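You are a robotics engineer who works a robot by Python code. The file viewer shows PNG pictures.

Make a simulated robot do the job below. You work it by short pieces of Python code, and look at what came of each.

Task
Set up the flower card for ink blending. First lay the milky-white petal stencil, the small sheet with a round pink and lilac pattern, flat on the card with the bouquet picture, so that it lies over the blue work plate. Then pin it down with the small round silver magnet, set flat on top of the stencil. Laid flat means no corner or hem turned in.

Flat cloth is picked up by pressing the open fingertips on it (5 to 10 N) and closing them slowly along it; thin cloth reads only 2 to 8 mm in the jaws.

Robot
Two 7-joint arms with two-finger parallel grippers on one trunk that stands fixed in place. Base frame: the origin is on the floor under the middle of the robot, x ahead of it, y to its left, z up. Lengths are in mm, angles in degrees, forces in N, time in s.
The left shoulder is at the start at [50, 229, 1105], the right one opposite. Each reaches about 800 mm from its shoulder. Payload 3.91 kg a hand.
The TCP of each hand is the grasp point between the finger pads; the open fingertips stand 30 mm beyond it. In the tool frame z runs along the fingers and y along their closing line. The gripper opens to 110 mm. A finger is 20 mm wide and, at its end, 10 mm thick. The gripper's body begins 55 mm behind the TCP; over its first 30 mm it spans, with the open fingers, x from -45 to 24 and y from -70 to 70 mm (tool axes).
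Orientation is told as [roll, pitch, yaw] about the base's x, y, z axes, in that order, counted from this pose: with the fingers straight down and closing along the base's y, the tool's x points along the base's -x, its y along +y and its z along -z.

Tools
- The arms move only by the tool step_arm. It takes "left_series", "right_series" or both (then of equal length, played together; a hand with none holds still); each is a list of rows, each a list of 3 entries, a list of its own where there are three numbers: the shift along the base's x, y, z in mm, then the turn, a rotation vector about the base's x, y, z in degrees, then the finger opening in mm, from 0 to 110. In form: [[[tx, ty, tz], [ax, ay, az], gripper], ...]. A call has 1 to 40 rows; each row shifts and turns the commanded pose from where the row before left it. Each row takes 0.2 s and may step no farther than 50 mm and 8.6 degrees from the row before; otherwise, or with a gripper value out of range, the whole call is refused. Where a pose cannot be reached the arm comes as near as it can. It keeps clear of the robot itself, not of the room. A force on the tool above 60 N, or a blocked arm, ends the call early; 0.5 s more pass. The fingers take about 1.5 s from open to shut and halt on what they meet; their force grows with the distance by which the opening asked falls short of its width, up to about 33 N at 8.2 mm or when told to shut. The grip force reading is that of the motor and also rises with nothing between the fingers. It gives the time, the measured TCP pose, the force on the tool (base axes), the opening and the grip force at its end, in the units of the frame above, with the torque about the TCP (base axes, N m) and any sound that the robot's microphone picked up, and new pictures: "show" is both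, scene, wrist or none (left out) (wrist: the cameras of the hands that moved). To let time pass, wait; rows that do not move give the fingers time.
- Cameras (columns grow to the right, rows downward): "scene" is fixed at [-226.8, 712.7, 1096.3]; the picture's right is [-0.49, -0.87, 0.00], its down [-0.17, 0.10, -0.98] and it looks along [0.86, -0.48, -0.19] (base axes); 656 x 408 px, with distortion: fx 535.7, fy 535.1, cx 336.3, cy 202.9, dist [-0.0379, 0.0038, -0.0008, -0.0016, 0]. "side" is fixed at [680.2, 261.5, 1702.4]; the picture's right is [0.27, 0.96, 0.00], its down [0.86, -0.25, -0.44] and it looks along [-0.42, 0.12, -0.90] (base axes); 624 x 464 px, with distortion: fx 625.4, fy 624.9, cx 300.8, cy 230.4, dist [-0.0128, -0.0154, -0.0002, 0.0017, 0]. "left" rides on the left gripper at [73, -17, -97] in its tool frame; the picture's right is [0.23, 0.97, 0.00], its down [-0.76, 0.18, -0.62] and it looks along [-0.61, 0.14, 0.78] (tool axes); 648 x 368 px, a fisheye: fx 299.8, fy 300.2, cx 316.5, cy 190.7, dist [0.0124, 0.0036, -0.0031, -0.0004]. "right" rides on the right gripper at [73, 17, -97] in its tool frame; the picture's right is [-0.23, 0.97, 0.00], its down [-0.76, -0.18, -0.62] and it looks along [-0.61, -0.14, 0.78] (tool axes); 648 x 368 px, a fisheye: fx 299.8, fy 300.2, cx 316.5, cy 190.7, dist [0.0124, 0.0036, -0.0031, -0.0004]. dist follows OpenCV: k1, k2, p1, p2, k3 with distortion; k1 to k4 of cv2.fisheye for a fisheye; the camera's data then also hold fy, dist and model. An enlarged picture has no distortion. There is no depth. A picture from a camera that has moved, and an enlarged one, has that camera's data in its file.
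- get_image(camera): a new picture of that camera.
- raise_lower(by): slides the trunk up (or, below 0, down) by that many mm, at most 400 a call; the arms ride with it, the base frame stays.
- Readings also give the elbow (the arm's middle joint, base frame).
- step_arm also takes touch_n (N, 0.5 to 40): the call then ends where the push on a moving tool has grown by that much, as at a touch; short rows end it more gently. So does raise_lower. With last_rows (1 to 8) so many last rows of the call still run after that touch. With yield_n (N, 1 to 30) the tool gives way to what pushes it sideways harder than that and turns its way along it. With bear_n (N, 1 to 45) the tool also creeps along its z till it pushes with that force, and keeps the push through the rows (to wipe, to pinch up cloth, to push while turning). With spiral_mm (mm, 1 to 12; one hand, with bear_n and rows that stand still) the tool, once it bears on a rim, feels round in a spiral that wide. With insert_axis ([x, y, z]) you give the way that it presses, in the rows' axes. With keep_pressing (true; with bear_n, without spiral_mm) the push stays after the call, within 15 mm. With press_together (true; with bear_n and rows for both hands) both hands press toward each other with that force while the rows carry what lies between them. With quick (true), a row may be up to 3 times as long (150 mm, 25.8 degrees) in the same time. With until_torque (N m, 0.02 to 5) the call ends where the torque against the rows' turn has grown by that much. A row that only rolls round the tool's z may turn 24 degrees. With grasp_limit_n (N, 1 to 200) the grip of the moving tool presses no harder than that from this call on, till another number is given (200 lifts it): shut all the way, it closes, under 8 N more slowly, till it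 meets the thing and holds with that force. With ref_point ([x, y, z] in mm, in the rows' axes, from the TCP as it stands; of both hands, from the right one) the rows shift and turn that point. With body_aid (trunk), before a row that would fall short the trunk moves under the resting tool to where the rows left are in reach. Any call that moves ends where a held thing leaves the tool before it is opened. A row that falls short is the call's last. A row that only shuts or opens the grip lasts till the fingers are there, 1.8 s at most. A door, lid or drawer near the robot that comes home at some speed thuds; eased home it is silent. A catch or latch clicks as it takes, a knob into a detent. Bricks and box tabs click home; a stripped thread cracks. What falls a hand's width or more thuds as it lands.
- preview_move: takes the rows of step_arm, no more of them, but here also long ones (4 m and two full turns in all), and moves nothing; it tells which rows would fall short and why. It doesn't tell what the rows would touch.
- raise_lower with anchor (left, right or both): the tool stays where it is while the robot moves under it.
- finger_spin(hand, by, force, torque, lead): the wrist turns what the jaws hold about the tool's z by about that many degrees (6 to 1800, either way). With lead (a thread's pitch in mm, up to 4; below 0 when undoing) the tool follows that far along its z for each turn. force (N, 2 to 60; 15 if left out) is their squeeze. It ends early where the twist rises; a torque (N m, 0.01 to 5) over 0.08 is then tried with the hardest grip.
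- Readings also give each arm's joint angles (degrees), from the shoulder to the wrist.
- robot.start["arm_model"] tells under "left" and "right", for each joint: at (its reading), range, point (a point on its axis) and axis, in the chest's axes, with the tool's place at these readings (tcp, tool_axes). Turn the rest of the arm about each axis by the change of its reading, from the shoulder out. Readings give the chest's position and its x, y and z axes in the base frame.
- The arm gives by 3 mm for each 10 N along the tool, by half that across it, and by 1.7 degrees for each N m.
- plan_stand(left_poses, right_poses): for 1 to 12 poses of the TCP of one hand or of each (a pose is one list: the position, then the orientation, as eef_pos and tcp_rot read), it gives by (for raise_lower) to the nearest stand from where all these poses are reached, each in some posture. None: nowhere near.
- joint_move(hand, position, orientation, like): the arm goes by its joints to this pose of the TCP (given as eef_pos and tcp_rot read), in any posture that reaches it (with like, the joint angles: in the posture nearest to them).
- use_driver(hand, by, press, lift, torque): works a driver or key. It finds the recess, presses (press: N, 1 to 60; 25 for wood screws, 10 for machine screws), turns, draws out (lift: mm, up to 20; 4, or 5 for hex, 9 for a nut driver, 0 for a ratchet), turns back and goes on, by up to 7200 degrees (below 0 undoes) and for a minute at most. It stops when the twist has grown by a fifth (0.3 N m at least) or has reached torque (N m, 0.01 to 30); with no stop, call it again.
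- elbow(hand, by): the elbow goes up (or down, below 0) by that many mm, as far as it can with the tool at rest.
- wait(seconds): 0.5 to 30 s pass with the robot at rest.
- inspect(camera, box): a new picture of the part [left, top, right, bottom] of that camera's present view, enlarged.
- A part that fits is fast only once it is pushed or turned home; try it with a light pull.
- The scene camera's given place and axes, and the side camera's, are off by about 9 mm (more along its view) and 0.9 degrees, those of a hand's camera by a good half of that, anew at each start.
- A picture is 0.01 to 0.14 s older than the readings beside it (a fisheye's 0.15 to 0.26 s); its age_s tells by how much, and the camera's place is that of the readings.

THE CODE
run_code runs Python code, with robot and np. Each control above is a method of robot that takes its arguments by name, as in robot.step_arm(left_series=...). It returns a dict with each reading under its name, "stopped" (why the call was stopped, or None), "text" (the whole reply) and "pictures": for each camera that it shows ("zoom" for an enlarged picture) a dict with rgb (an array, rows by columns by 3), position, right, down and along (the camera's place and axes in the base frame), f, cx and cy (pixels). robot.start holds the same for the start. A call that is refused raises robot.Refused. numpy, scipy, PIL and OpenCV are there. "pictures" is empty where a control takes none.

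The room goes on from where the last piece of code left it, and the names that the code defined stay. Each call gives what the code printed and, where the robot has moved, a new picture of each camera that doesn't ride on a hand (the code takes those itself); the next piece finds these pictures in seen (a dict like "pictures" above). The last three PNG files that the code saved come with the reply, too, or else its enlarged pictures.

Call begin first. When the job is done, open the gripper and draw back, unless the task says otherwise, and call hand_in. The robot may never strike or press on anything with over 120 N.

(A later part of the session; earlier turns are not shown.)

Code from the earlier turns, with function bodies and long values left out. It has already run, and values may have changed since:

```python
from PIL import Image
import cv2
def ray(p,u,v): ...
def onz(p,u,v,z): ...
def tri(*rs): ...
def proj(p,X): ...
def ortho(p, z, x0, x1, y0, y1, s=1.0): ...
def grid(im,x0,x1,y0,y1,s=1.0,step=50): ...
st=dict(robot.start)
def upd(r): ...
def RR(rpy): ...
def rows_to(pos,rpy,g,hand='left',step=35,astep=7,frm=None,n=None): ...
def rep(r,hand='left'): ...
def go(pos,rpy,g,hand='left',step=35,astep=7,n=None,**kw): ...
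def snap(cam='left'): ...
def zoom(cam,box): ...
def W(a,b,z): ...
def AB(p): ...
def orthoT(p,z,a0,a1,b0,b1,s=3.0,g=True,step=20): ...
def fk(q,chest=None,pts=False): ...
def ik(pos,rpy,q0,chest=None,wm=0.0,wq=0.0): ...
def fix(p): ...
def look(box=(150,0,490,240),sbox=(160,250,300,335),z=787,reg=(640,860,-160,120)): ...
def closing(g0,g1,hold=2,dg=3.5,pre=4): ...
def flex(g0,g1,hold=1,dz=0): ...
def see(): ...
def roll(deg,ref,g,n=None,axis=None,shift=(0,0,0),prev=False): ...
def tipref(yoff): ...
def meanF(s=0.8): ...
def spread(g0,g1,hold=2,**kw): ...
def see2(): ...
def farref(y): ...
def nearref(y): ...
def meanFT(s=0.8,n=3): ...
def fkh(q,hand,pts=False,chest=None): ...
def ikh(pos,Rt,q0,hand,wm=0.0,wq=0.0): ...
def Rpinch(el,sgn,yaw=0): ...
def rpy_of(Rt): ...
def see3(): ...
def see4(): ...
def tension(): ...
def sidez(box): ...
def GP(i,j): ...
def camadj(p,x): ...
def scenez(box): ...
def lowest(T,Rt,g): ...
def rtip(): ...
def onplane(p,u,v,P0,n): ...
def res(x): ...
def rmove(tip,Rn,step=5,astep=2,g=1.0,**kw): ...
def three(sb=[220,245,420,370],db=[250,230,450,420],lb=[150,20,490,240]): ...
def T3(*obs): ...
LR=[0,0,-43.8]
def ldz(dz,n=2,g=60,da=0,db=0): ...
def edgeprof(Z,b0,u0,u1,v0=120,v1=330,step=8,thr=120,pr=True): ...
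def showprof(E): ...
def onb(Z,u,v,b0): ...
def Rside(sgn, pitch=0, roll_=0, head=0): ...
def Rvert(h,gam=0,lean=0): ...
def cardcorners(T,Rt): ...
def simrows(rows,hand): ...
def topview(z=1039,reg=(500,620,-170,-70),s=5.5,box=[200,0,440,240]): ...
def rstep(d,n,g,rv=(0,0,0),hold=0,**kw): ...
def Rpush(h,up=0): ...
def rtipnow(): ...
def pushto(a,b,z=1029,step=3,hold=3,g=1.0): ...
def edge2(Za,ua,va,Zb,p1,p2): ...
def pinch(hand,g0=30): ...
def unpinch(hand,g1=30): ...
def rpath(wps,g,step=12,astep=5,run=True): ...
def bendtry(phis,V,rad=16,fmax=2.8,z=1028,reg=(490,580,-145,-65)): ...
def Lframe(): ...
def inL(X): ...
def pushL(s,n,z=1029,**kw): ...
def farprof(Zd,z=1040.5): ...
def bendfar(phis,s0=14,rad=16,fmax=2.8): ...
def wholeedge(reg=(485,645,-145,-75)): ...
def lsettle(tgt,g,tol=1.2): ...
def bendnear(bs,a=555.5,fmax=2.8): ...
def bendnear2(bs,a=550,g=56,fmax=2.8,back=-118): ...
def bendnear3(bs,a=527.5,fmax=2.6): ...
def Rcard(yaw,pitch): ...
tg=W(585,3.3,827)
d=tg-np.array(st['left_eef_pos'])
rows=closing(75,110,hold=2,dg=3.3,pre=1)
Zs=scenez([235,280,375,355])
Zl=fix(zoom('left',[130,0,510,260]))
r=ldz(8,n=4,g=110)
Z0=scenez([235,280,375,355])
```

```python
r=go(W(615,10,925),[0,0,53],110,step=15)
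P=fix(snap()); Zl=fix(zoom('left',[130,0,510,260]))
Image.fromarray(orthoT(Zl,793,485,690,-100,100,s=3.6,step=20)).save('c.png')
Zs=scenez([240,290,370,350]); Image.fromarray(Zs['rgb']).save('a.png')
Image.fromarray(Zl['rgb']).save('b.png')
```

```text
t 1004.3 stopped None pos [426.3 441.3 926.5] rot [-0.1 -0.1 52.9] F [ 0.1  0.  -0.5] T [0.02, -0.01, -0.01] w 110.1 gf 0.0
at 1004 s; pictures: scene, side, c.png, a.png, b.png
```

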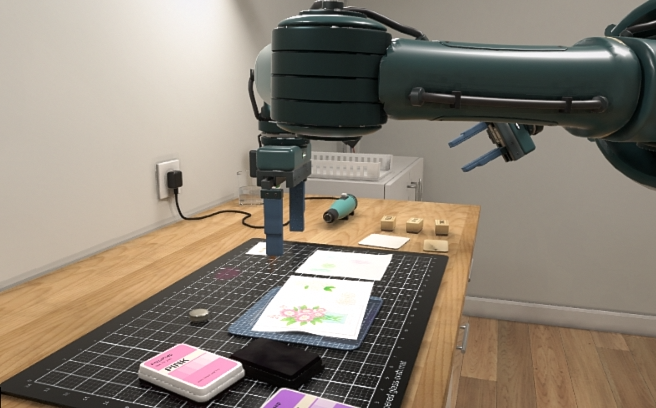

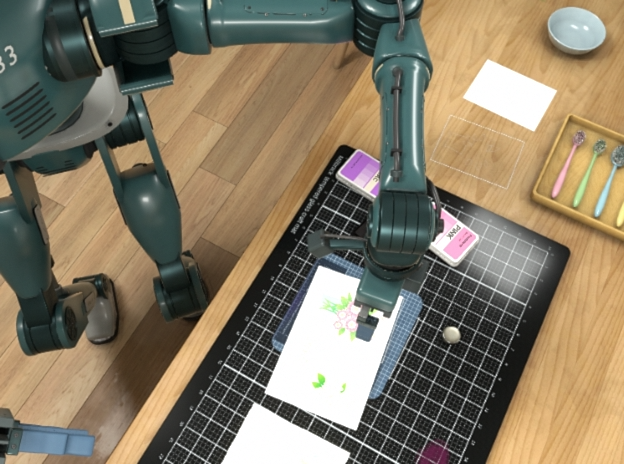

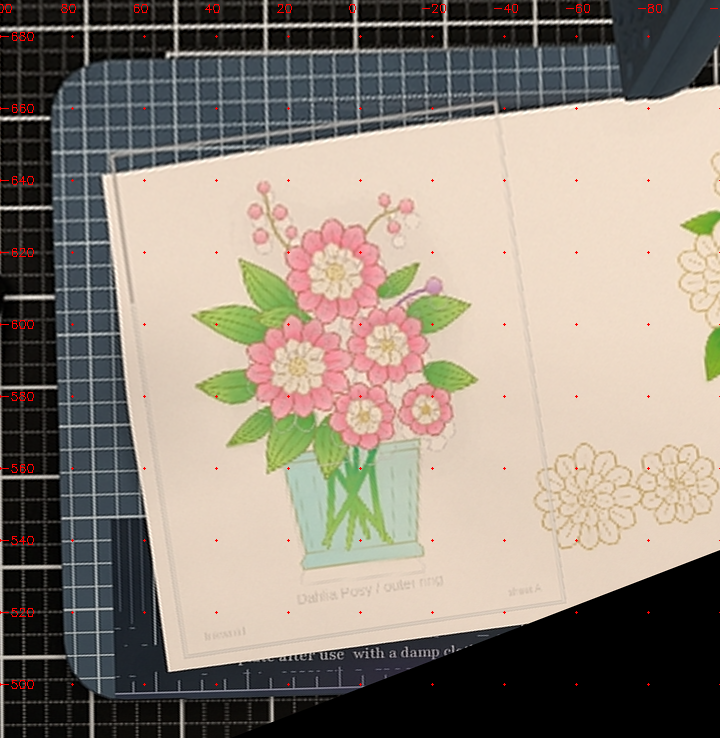

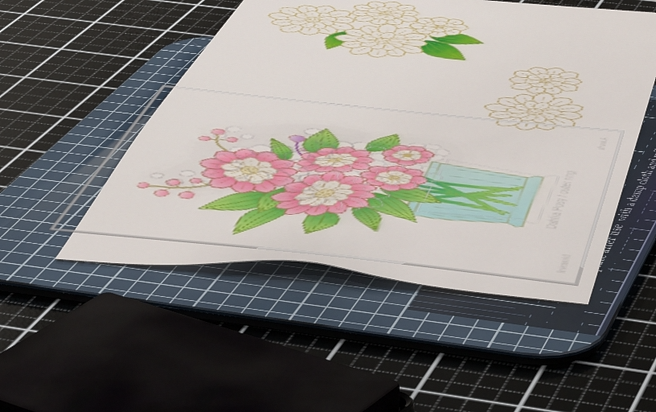

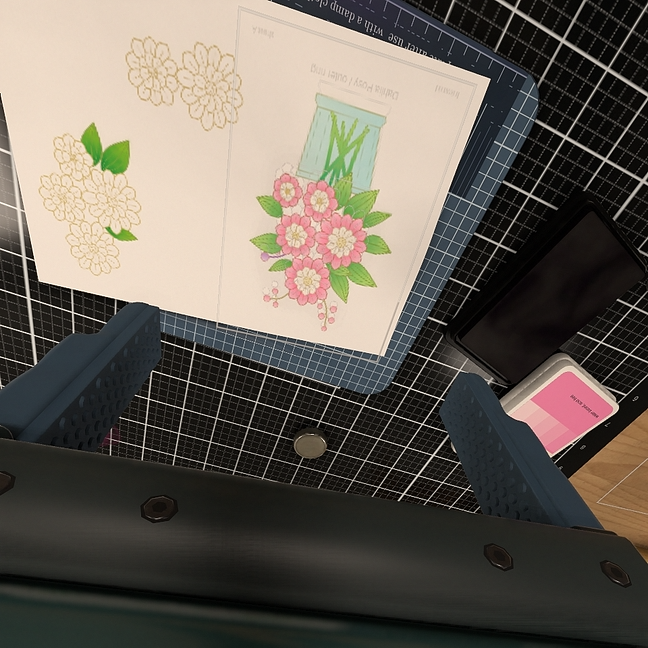

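```python
for nm,s_,l_ in [('nL',(580,285),(478,80)),('nR',(623,131),(238,7)),('fL',(51,228),(379,356)),('fR',(167,86),(217,327))]: print(nm,T3((Zs,*s_),(Zl,*l_)))
r=go(W(731,51,900),LR,44,step=20,astep=7); assert not r['stopped']
r=go(W(731,51,850),LR,44,step=10); lsettle(W(731,51,850),44)
Zl=fix(zoom('left',[150,20,490,240])); Image.fromarray(Zl['rgb']).save('a.png')
Image.fromarray(orthoT(Zl,796.1,700,760,20,80,s=8,step=10)).save('b.png')
```

```text
nL (array([505.7,  48.6, 792.7]), array([0.1, 0.1]))
nR (array([521.8, -58. , 789.7]), array([0.9, 0.9]))
fL (array([641.8,  67.8, 797.3]), array([0.9, 0.9]))
fR (array([657.9, -37.1, 796.2]), array([2.3, 2.3]))
t 1008.1 stopped None pos [481.  554.2 900.4] rot [  0.1   0.2 -43.9] F [0.2 0.6 0.3] T [0.0, 0.0, -0.01] w 44.6 gf 0.0
t 1009.7 stopped None pos [481.  552.3 849. ] rot [  0.2  -0.2 -44. ] F [-1.   0.3  0.8] T [-0.02, -0.01, 0.0] w 44.6 gf 0.1
[730.6  51.9 850.6]
at 1011 s; pictures: scene, side, a.png, b.png
```

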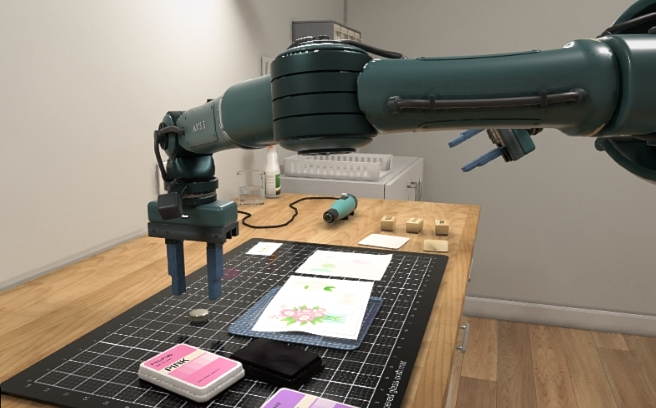

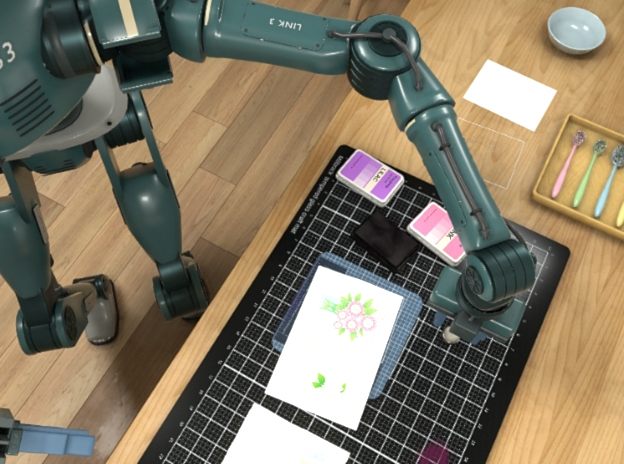

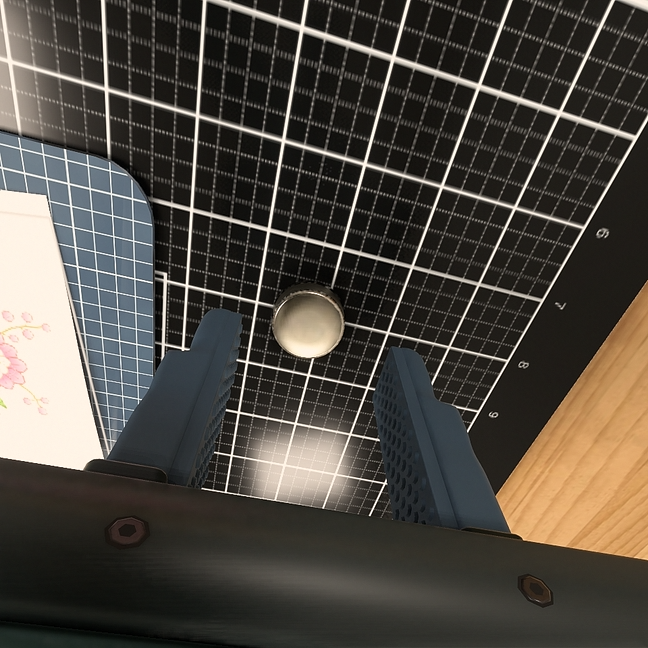

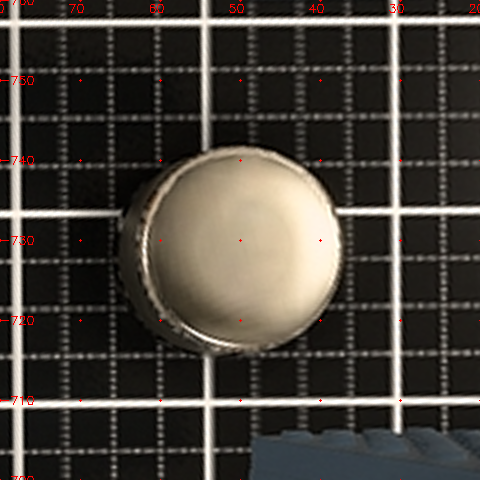

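```python
r=go(W(729.5,50.3,828),LR,44,step=6)
r=go(W(729.5,50.3,819.5),LR,44,step=2,touch_n=3); lsettle(W(729.5,50.3,818.6),44,tol=0.9)
print(meanF(0.5))
r=upd(robot.step_arm(left_series=closing(44,22,hold=1,dg=3,pre=1),grasp_limit_n=14)); rep(r); zg=st['left_eef_pos'][2]; gpos=AB(st['left_eef_pos']); print(gpos)
for dz in (3,9):
    r=ldz(dz,n=3,g=22); print(r['left_width'],r['left_finger_force'])
    if r['stopped']: break
Zs=scenez([160,275,250,335]); Image.fromarray(Zs['rgb']).save('a.png')
Zl=fix(zoom('left',[230,60,410,220])); Image.fromarray(Zl['rgb']).save('b.png')
```

```text
t 1011.8 stopped None pos [480.5 550.9 827.6] rot [  0.   -0.2 -43.5] F [ 0.   0.3 -0.7] T [0.0, 0.0, 0.01] w 44.6 gf 0.0
t 1013.0 stopped None pos [482.  551.2 820.5] rot [ -0.1   0.2 -44. ] F [0.3 0.1 0. ] T [-0.02, -0.02, -0.03] w 44.6 gf 0.0
[729.9  50.6 818.6]
[729.8  50.6 818.6] F [-0.12, 0.13, -0.01]
[-0.2  0.  -0. ]
t 1017.4 stopped None pos [480.3 551.7 818.6] rot [ -0.2   0.2 -44. ] F [ 0.1 -0.7 -0.5] T [-0.02, -0.04, 0.02] w 25.8 gf 11.9
[729.7  50.5 818.6]
None [730.5  49.7 822.8] F [-0.1 -0.2 -0.1] RF [-0.1 -0.   0.1]
25.8 12.1
None [731.1  50.6 831.3] F [-0.3  0.2 -0.1] RF [ 0.1 -0.1 -0.1]
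25.8 11.3
at 1020 s; pictures: scene, side, a.png, b.png
```

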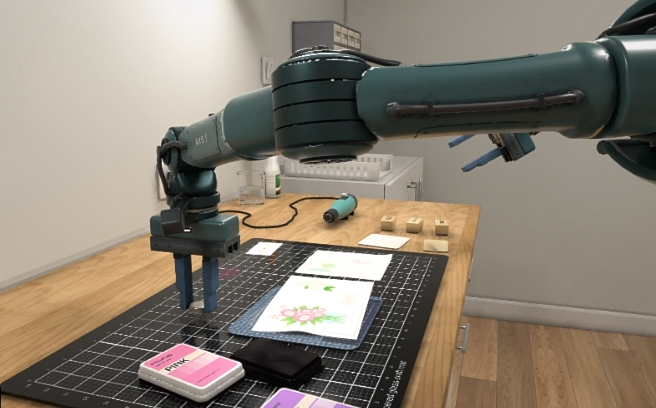

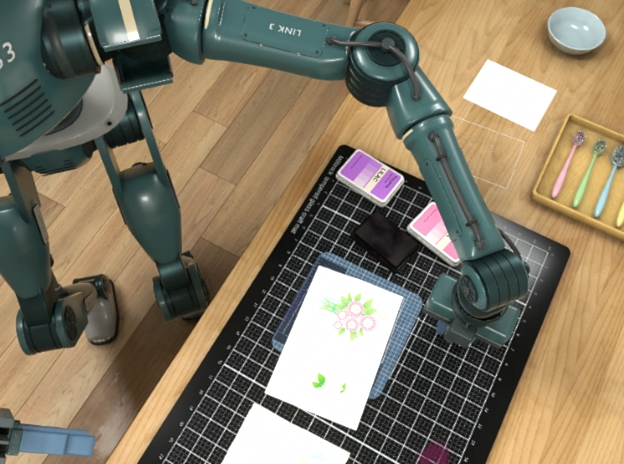

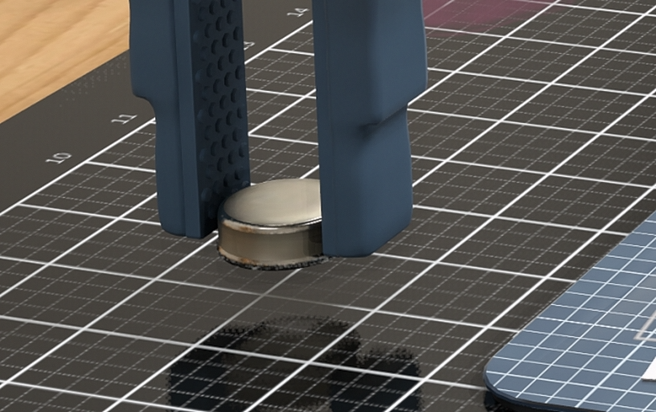

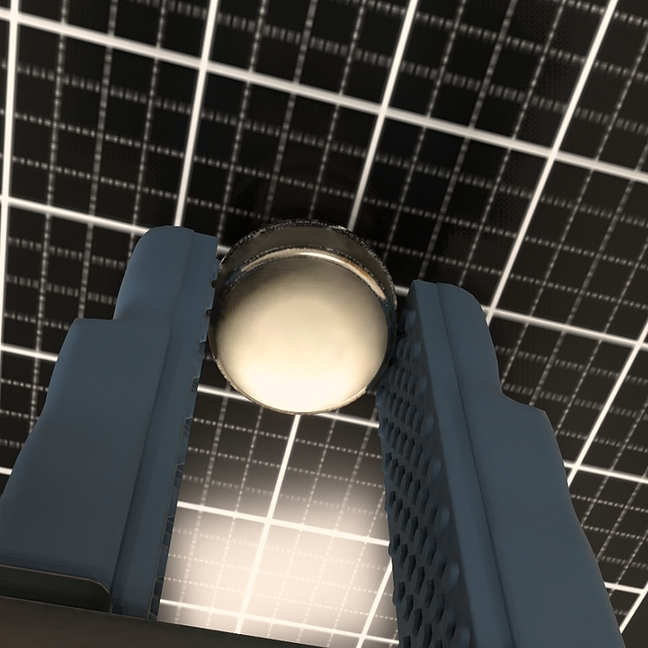

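```python
r=go(W(730,50,846),LR,22,step=4); assert not r['stopped']
r=go(W(579,42,846),LR,22,step=7); assert not r['stopped'] and r['left_width']>24
r=go(W(579,42,835),LR,22,step=3); lsettle(W(579,42,835),22)
Zs=scenez([240,285,370,350]); Image.fromarray(Zs['rgb']).save('a.png')
Zl=fix(zoom('left',[170,30,470,240])); Image.fromarray(Zl['rgb']).save('b.png')
```

```text
t 1021.6 stopped None pos [481.5 549.8 845.5] rot [ -0.1   0.3 -43.5] F [0.4 0.3 0. ] T [-0.01, 0.01, 0.0] w 25.8 gf 11.6
t 1026.4 stopped None pos [380.4 440.5 844.8] rot [ -0.1   0.  -43.8] F [-0.5  0.   0.5] T [0.0, -0.01, 0.01] w 25.8 gf 11.3
t 1027.5 stopped None pos [377.2 438.6 836.4] rot [ -0.1   0.1 -43.8] F [0.1 0.4 0.9] T [0.03, 0.0, -0.02] w 25.8 gf 11.8
[577.4  41.4 834.5]
at 1029 s; pictures: scene, side, a.png, b.png
```

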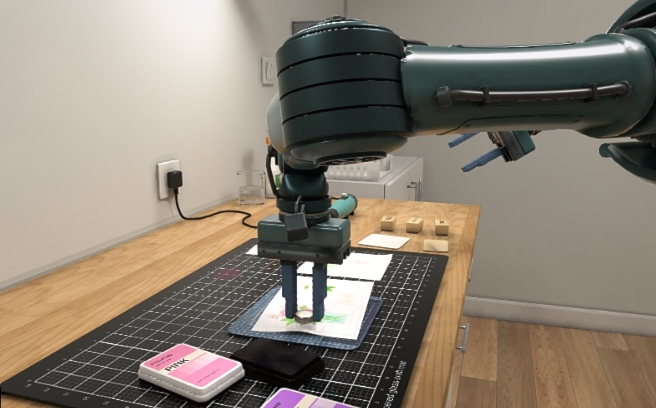

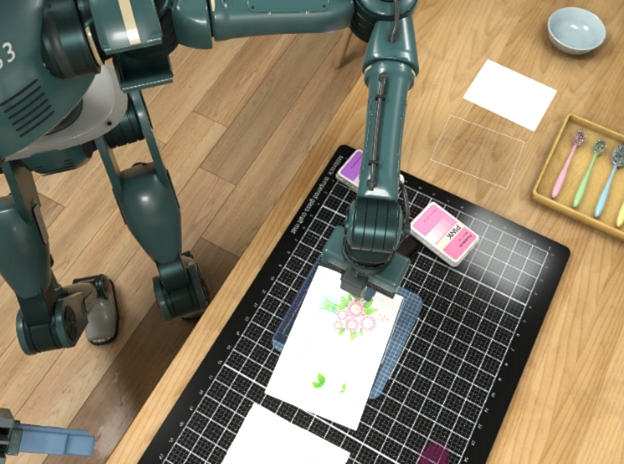

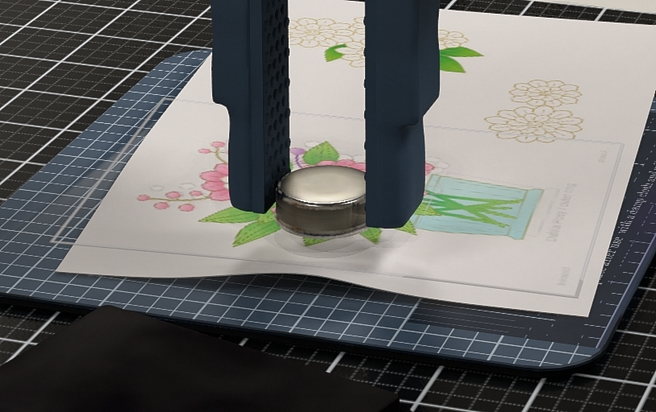

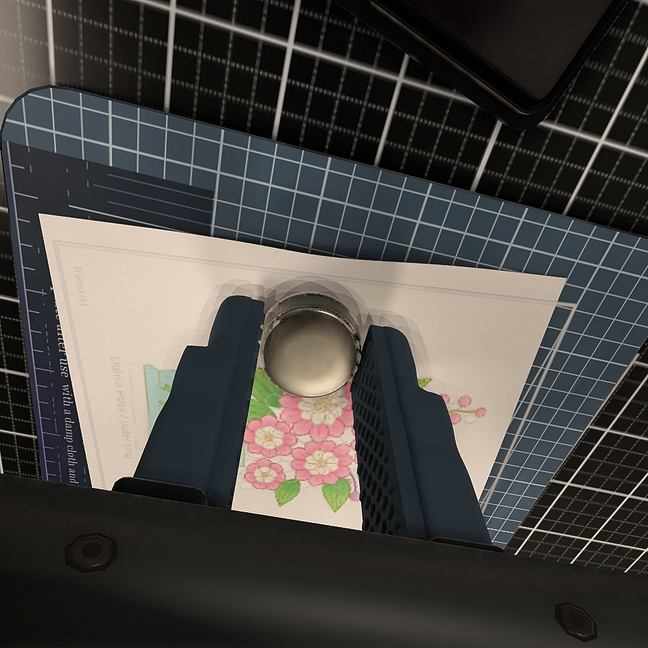

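```python
r=ldz(-4,n=3,g=22,da=1.0)
for i in range(10):
    r=ldz(-1.0,n=1,g=22)
    if r['stopped'] or r['left_mean force'][2]>1.0 or r['left_eef_pos'][2]<823.0: break
print(r['left_width'],r['left_finger_force'])
Zs=scenez([240,285,370,350]); Image.fromarray(Zs['rgb']).save('a.png')
Zl=fix(zoom('left',[170,30,470,240])); Image.fromarray(Zl['rgb']).save('b.png')
```

```text
None [578.4  40.7 832.3] F [-0.   0.2 -0.1] RF [0.1 0.1 0.1]
None [577.7  41.4 830.6] F [-0.2  0.  -0.4] RF [-0.  -0.2 -0.2]
None [577.4  43.1 828.7] F [-0.  -0.  -0.3] RF [ 0.   0.1 -0.1]
None [578.1  43.8 828.9] F [-0.2 -0.2 -0.3] RF [ 0.2  0.1 -0.1]
None [577.6  42.1 828.4] F [-0.2 -0.2 -0.2] RF [ 0.2 -0.1  0.1]
None [579.4  42.3 825.4] F [ 0.1 -0.1 -0.3] RF [ 0.   0.4 -0.1]
None [578.4  43.1 825.6] F [ 0.2 -0.  -0.1] RF [ 0.   0.2 -0.1]
None [578.6  41.8 824. ] F [ 0.5 -0.  -0. ] RF [ 0.1 -0.1 -0.3]
None [579.1  43.3 824. ] F [ 0.3 -0.1  0.4] RF [ 0.2  0.1 -0.1]
None [579.   43.3 823.5] F [-0.   0.2  1.7] RF [ 0.   0.2 -0.1]
25.8 11.6
at 1041 s; pictures: scene, side, a.png, b.png
```

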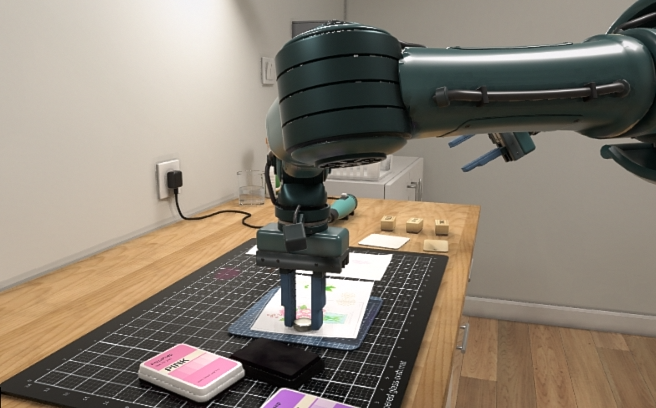

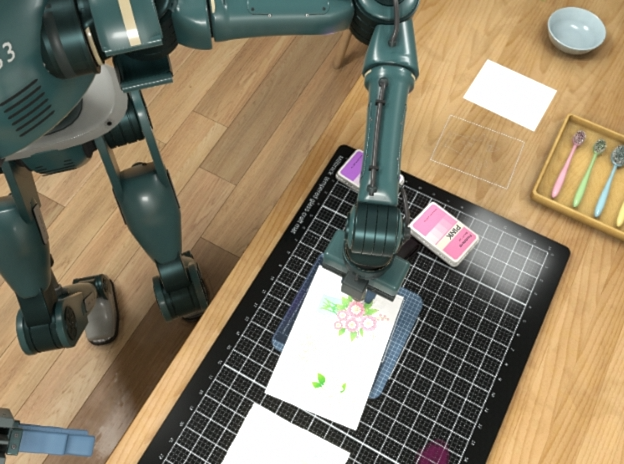

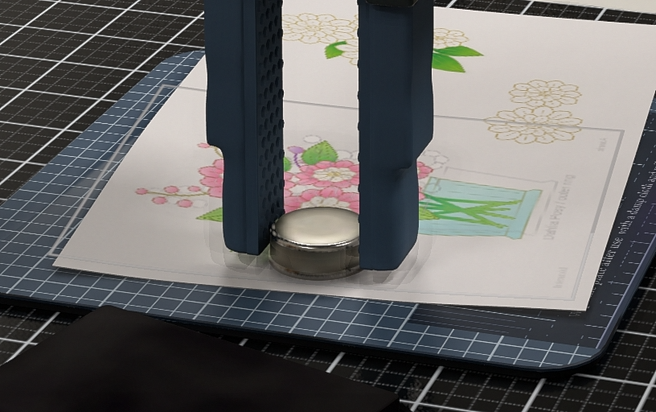

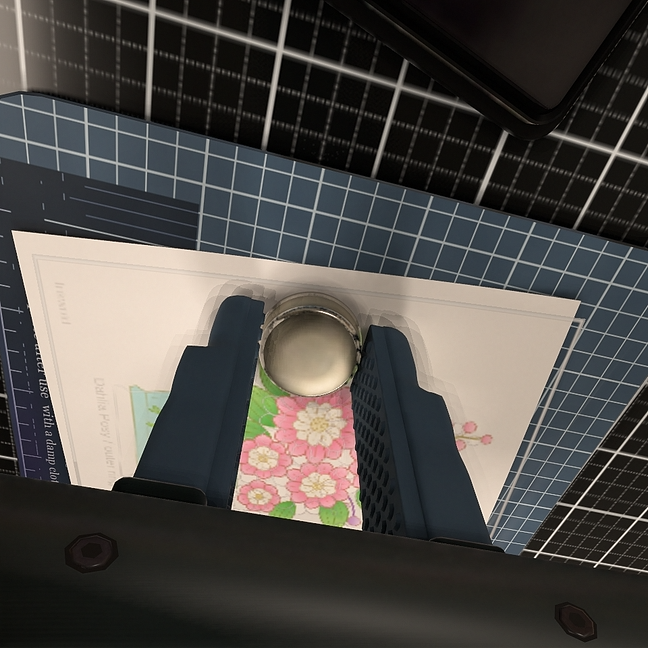

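```python
r=upd(robot.step_arm(left_series=[[[0,0,0],[0,0,0],g] for g in (25.5,25.5,29,29,32.5,32.5,36,36,36)])); rep(r)
r=ldz(5,n=4,g=36); r=ldz(14,n=5,g=36)
Zs=scenez([240,285,370,350]); Image.fromarray(Zs['rgb']).save('a.png')
Zl=fix(zoom('left',[170,30,470,240])); Image.fromarray(Zl['rgb']).save('b.png')
```

```text
t 1047.5 stopped None pos [379.6 440.  822.9] rot [ -0.1   0.  -43.8] F [0.1 0.2 0.8] T [0.01, -0.01, -0.01] w 35.8 gf 0.0
None [578.3  42.9 826.7] F [0.1 0.3 0.2] RF [0.3 0.  0.1]
None [579.   42.4 841.1] F [ 0.2 -0.2  0.2] RF [ 0.1 -0.2  0.4]
at 1051 s; pictures: scene, side, a.png, b.png
```

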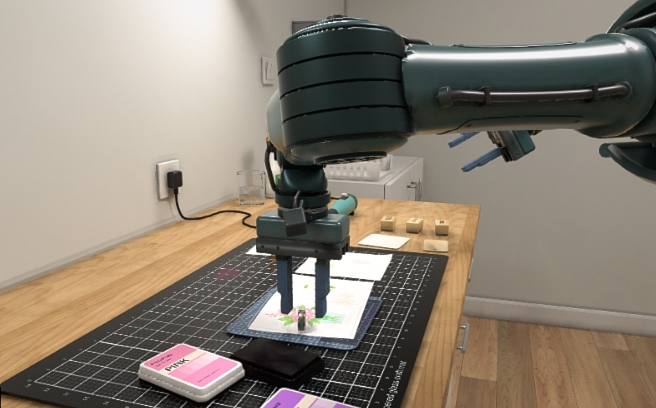

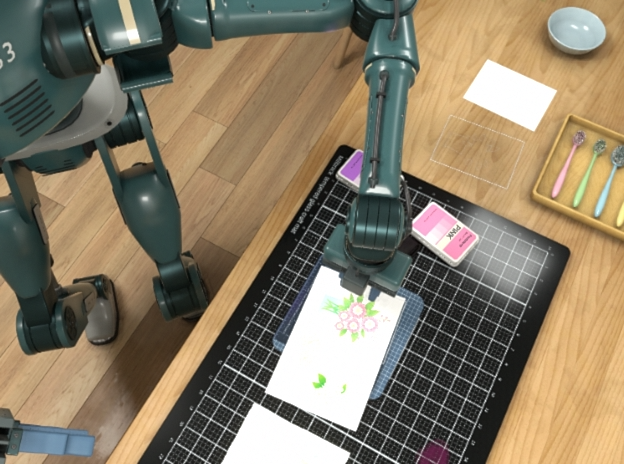

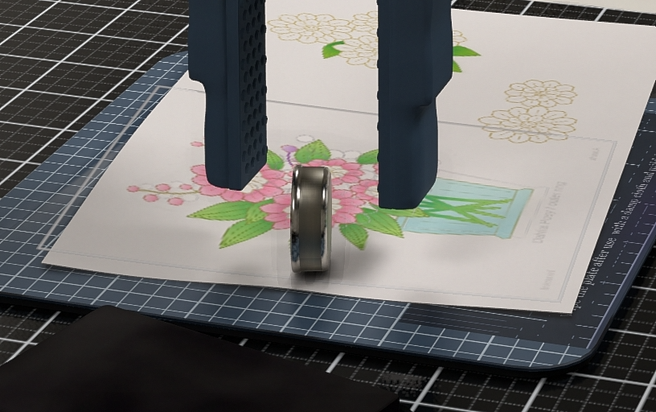

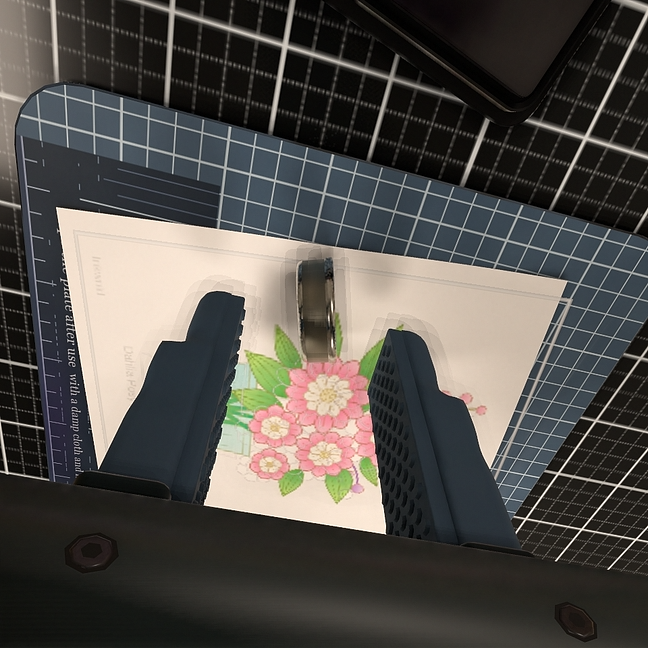

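```python
print(r['text'])
ims=[]
for i in range(3):
    r=upd(robot.wait(seconds=0.7)); 
    if 'sound' in r['text']: print(r['text'])
    Z=scenez([270,295,340,345]); ims.append(cv2.resize(Z['rgb'],None,fx=0.6,fy=0.6))
Image.fromarray(np.hstack(ims)).save('a.png')
Zl=fix(zoom('left',[250,60,390,180])); Image.fromarray(Zl['rgb']).save('b.png')
```

```text
t: 1051.1
left_eef_pos: [379.4, 439.4, 841.1]
left_tcp_rot: [-0.1, 0.0, -43.8]
left_force: [0.7, -0.5, 0.1]
left_mean force: [0.31, 0.0, 0.19]
left_ft_torque: [0.01, -0.01, 0.01]
left_width: 35.9
left_finger_force: 0.2
left_joint angles: [78.1, 83.9, -91.0, 106.3, 85.3, -78.1, -20.9]
left_elbow: [101.6, 536.2, 1091.2]
right_eef_pos: [522.8, 38.3, 995.1]
right_tcp_rot: [61.5, 11.7, -23.2]
right_force: [-0.3, -0.3, 0.5]
right_mean force: [0.27, -0.07, 0.41]
right_ft_torque: [0.05, -0.01, -0.01]
right_width: 39.9
right_finger_force: 0.0
right_joint angles: [70.7, 30.4, -68.0, 96.3, -89.4, 42.8, -94.6]
right_elbow: [314.7, -371.8, 1019.5]
left joints allow a turn about the tool's z of: [150.0, -190.0]
trunk travel left (down, up): [-325.0, 178.0]
chest position: [0.1, -0.8, 1105.3]
chest axes: [[1.0, 0.0, 0.0], [0.0, 1.0, 0.0], [0.0, 0.0, 1.0]]
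at 1053 s; pictures: scene, side, a.png, b.png
```

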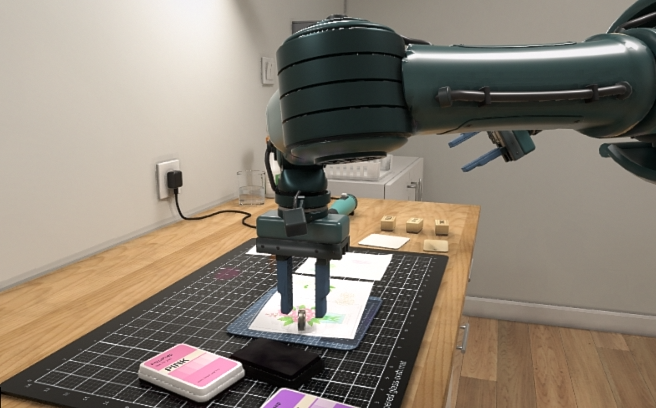

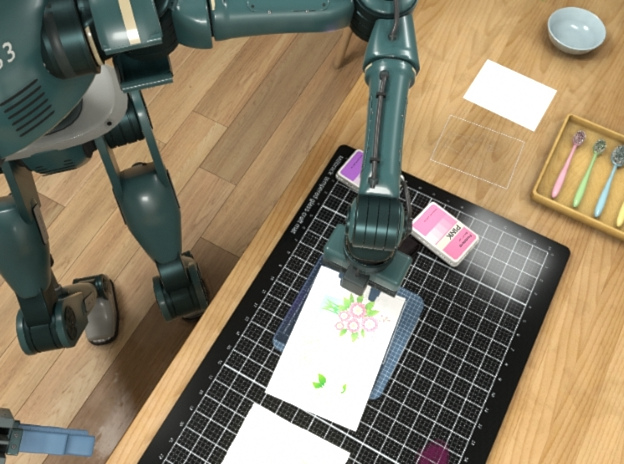

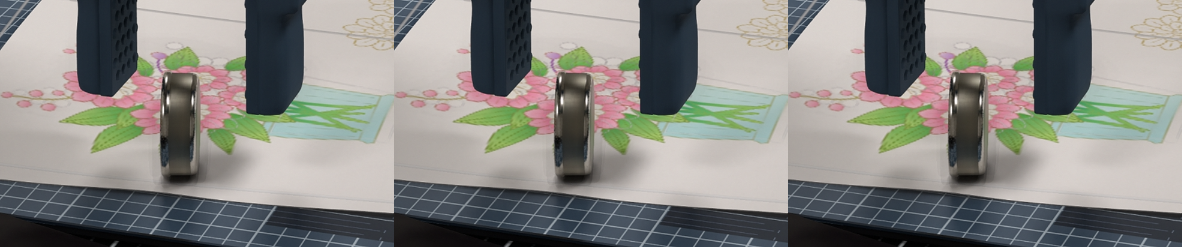

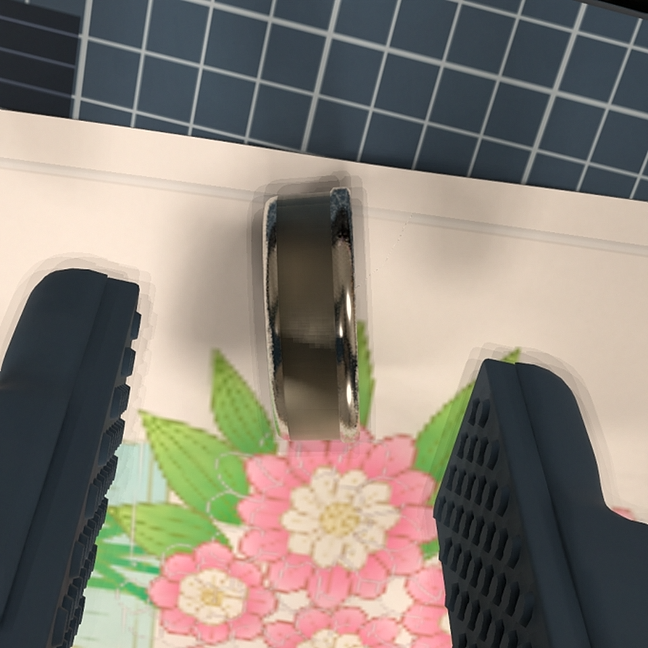

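```python
r=go(W(579,42,875),LR,60,step=8)
ims=[]
for a in (525,640):
    r=go(W(a,30,875),LR,110,step=15)
    P=fix(snap()); u,v=proj(P,W(581,43,805))[0]
    Z=fix(zoom('left',[u-35,max(0,v-35),u+35,v+35])); ims.append(Z['rgb']); print(Z['rgb'].shape,proj(Z,W(581,43,805)))
    if a==525: ZA=Z
    else: ZB=Z
Image.fromarray(ims[0]).save('a.png');Image.fromarray(ims[1]).save('b.png')
Zd=sidez([300,240,430,370]); Image.fromarray(Zd['rgb']).save('c.png')
```

```text
t 1054.5 stopped None pos [380.  439.1 874.3] rot [ -0.1   0.  -43.8] F [-0.5 -0.7  0.1] T [-0.02, -0.01, 0.02] w 59.6 gf 0.1
t 1055.7 stopped None pos [349.8 391.5 876.2] rot [  0.    0.  -43.8] F [ 0.2 -0.3  0.2] T [0.03, -0.01, 0.01] w 109.6 gf 0.1
(648, 648, 3) [[308.4 349.1]]
t 1057.8 stopped None pos [430.5 474.7 874.5] rot [  0.3  -0.4 -43.7] F [ 0.6 -0.1  0. ] T [0.0, 0.01, 0.01] w 109.6 gf 0.0
(648, 648, 3) [[354.7 359.2]]
at 1058 s; pictures: scene, side, a.png, b.png, c.png
```

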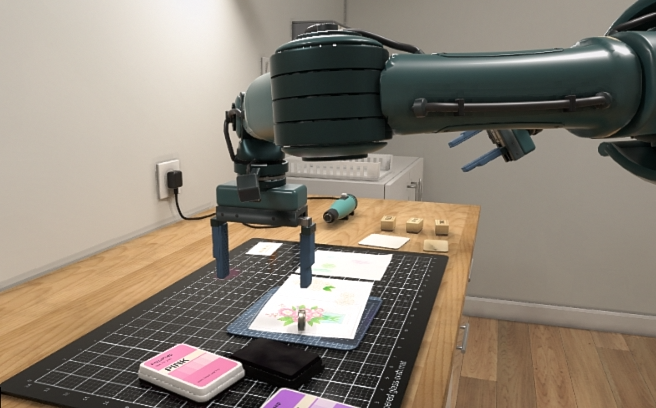

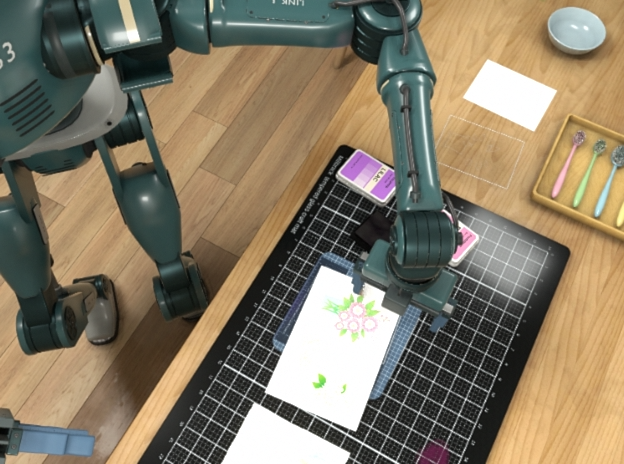

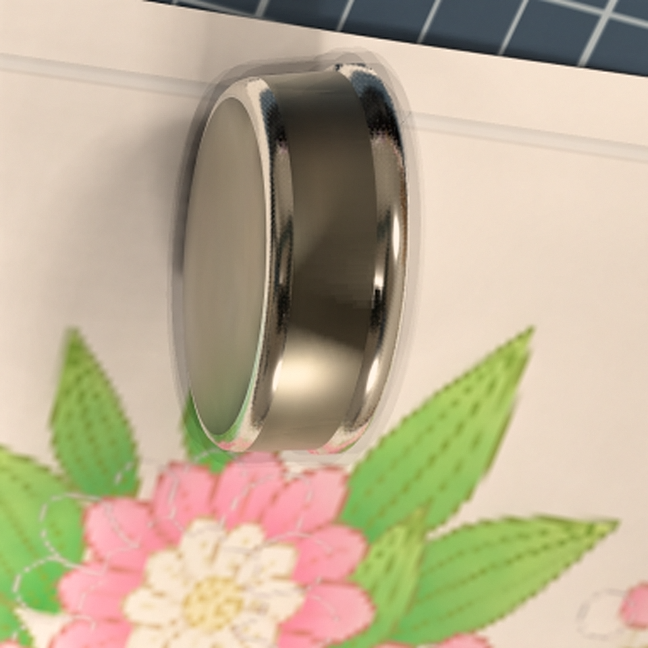

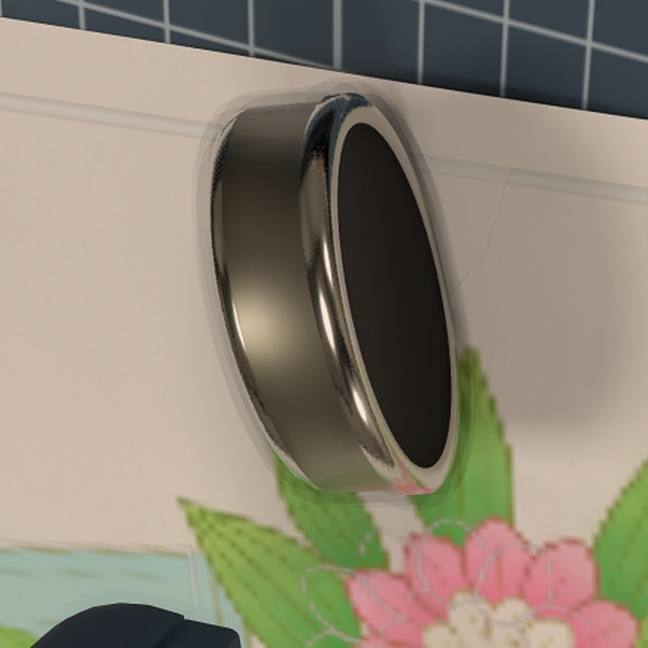

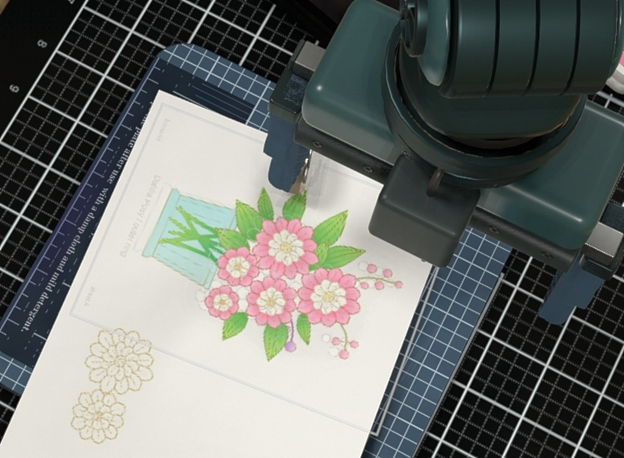

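```python
print(T3((ZA,292,258),(ZB,335,290)))
r=go(W(590,15,875),LR,50,step=15)
Zl=fix(zoom('left',[200,0,440,200])); Image.fromarray(Zl['rgb']).save('a.png')
Image.fromarray(orthoT(Zl,805,550,610,15,75,s=8,step=10)).save('b.png'); print(AB(Zl['position']))
```

```text
(array([578.4,  47.3, 801. ]), array([0.7, 0.7]))
t 1059.3 stopped None pos [407.8 428.8 874. ] rot [ -0.3   0.1 -43.8] F [0.3 0.7 0.5] T [-0.02, -0.04, 0.03] w 82.3 gf 0.0
[575.1  77.9 973.1]
at 1059 s; pictures: scene, side, a.png, b.png
```

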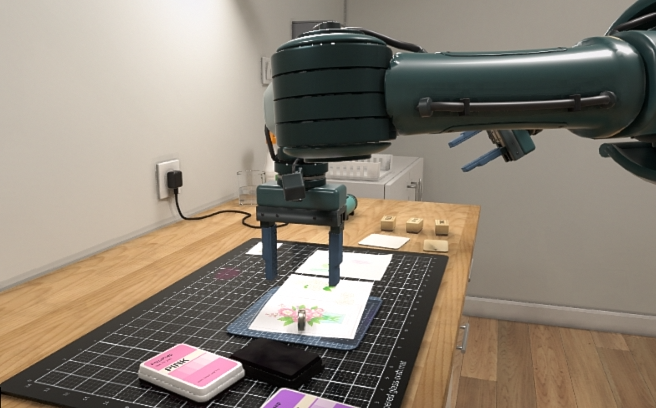

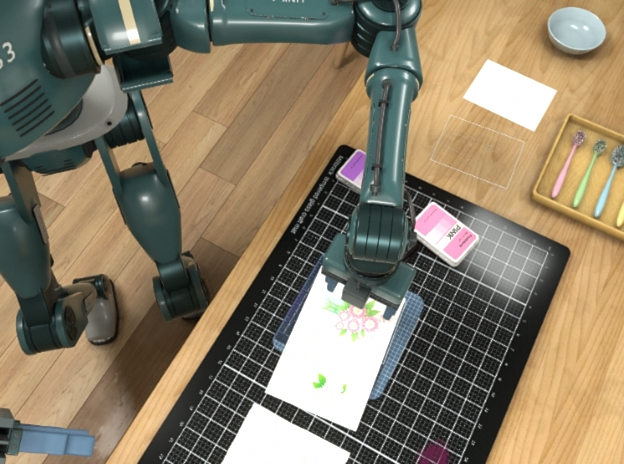

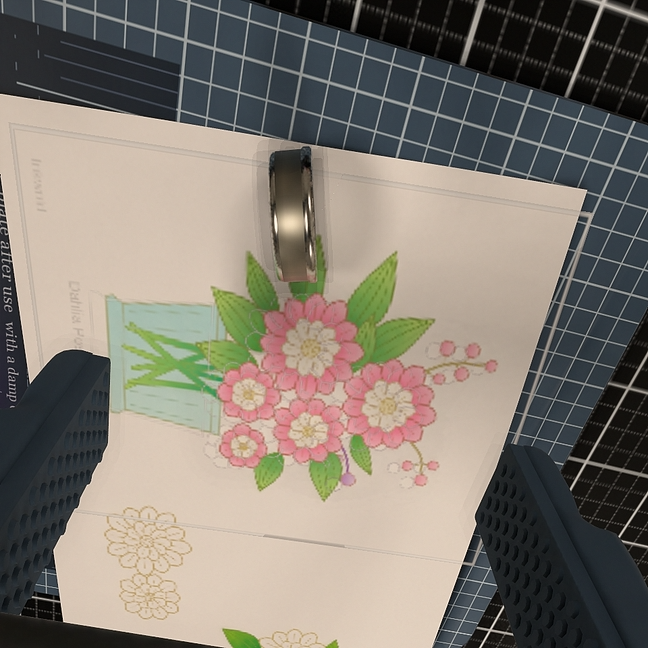

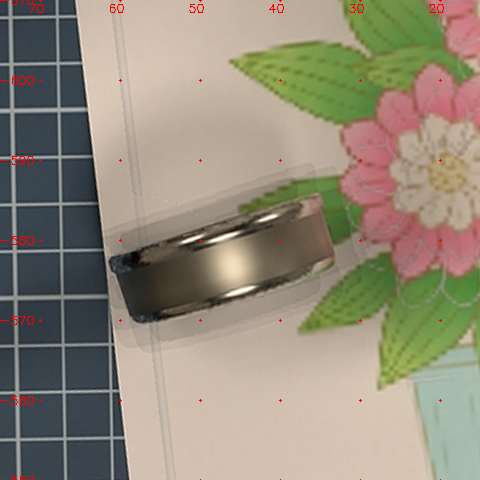

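```python
LR2=[0,0,-28.5]
r=go(W(578,47,860),LR2,34,step=8,astep=4)
r=upd(robot.step_arm(left_series=[[[0,0,0],[0,0,0],34]]*2))
r=go(W(578,47,830),LR2,34,step=5); lsettle(W(577.8,47,829.5),34,tol=0.8)
Zl=fix(zoom('left',[230,60,410,220])); Image.fromarray(Zl['rgb']).save('b.png')
print(st['left_tcp_rot'])
```

```text
t 1062.0 stopped None pos [374.1 440.4 861.7] rot [  0.3   0.1 -28.6] F [-0.2  0.   0.2] T [-0.02, 0.04, -0.01] w 34.4 gf 0.0
t 1064.1 stopped None pos [375.1 442.6 828.4] rot [ -0.2  -0.3 -28.7] F [-0.1  0.1  0.5] T [-0.01, -0.04, 0.02] w 34.4 gf 0.0
[577.9  46.6 830.4]
[-0.1, -0.5, -28.7]
at 1066 s; pictures: scene, side, b.png
```

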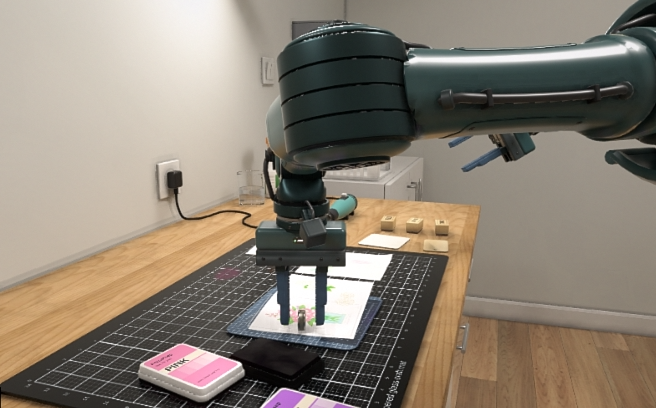

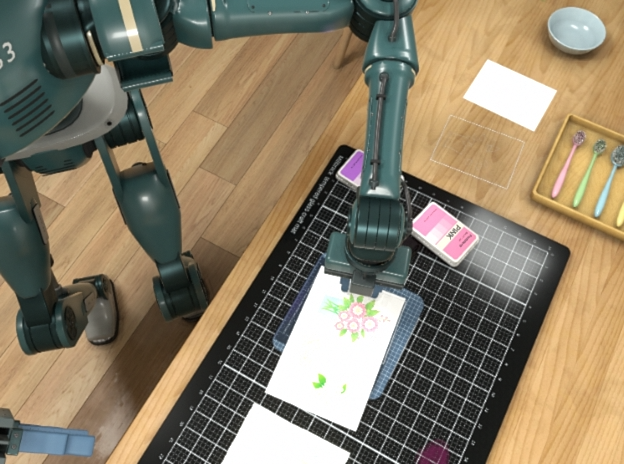

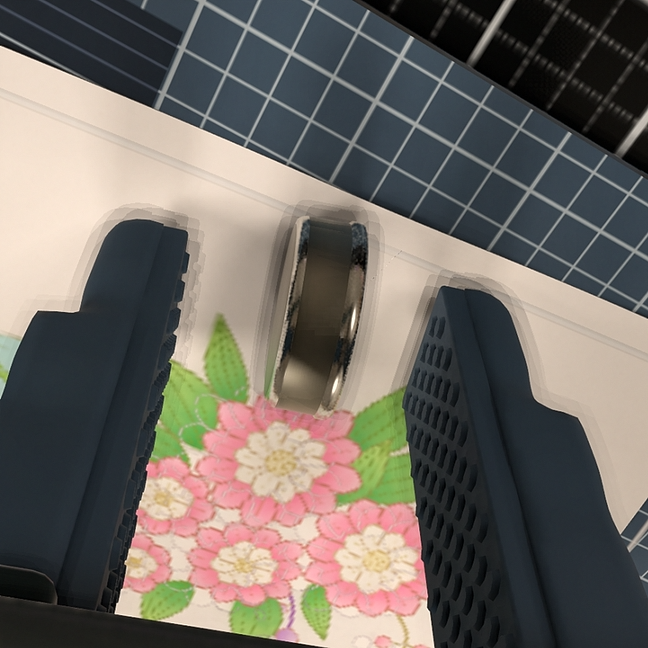

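```python
def snd(r):
    for l in r['text'].split('\n'):
        if 'sound' in l.lower() or 'heard' in l.lower(): print('  >>',l)
r=upd(robot.step_arm(left_series=closing(34,6,hold=1,dg=3,pre=1),grasp_limit_n=12)); rep(r); snd(r)
for dz in (1.5,2,3,10):
    r=ldz(dz,n=3,g=6); print(r['left_width'],r['left_finger_force']); snd(r)
    if r['stopped']: break
Zs=scenez([240,285,370,350]); Image.fromarray(Zs['rgb']).save('a.png')
```

```text
t 1068.5 stopped None pos [377.1 442.1 829.4] rot [ -0.1  -0.5 -28.7] F [-1.   0.3 -0.3] T [0.04, 0.02, 0.02] w 8.3 gf 19.7
None [578.8  45.3 833. ] F [-0.2 -0.  -0.1] RF [-0.1 -0.1 -0.4]
8.3 20.0
None [579.2  46.  835.1] F [-0.1  0.1  0.1] RF [-0.4  0.4  0.2]
8.3 20.1
None [578.8  46.7 837.2] F [ 0.1 -0.3 -0.1] RF [ 0.   0.1 -0. ]
8.3 19.9
None [578.9  45.5 846.6] F [-0.1  0.  -0.6] RF [ 0.2 -0.   0.3]
8.3 20.5
at 1075 s; pictures: scene, side, a.png
```

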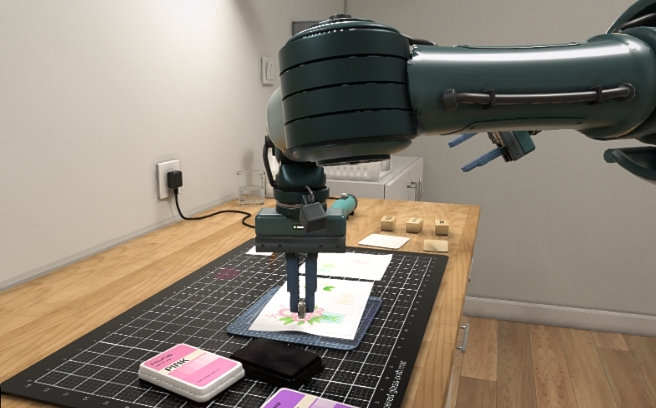

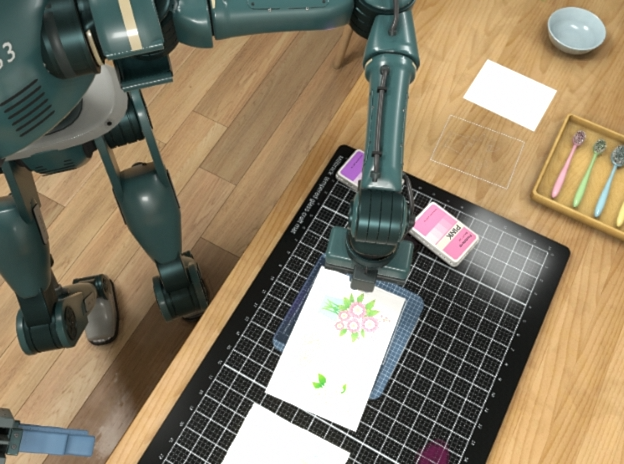

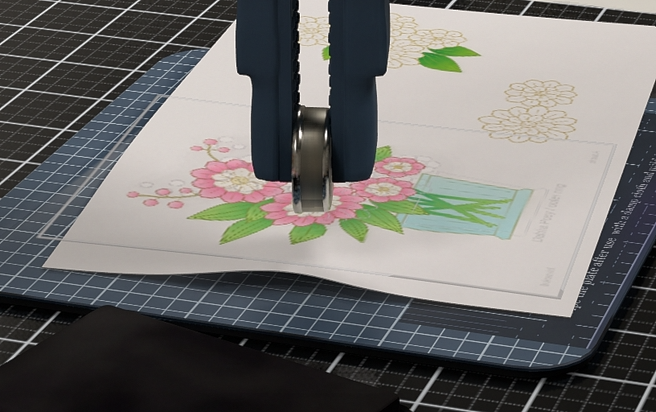

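```python
LR3=[0,0,-45]
r=go(W(712,51,846),LR3,6,step=8,astep=1.5); assert not r['stopped'] and r['left_width']>7.5
r=go(W(712,51,828),LR3,6,step=3)
for i in range(9):
    r=ldz(-0.8,n=1,g=6)
    if r['stopped'] or r['left_mean force'][2]>0.7 or r['left_eef_pos'][2]<822: break
r=upd(robot.step_arm(left_series=[[[0,0,0],[0,0,0],g] for g in (10,10,14,18,24,30,30)])); rep(r); snd(r)
Zs=scenez([170,275,260,335]); Image.fromarray(Zs['rgb']).save('a.png')
Zl=fix(zoom('left',[230,60,410,220])); Image.fromarray(Zl['rgb']).save('b.png')
```

```text
t 1078.3 stopped None pos [466.4 540.1 847.3] rot [  0.1   0.  -44.7] F [ 0.4  0.7 -0.5] T [-0.02, -0.02, -0.02] w 8.3 gf 20.2
t 1080.0 stopped None pos [467.2 540.1 828.2] rot [ -0.1   0.3 -44.9] F [-0.3 -0.6 -0.2] T [0.01, 0.02, -0.02] w 8.3 gf 20.0
None [713.5  50.5 826.5] F [0.2 0.3 0.1] RF [ 0.2 -0.5 -0.2]
None [712.1  52.  825.5] F [ 0.3 -0.2  0.8] RF [-0.2 -0.  -0.1]
t 1084.4 stopped None pos [467.2 540.  825.2] rot [ -0.1   0.4 -45. ] F [0.1 0.  0.6] T [-0.03, -0.01, 0.02] w 30.2 gf 0.1
at 1084 s; pictures: scene, side, a.png, b.png
```

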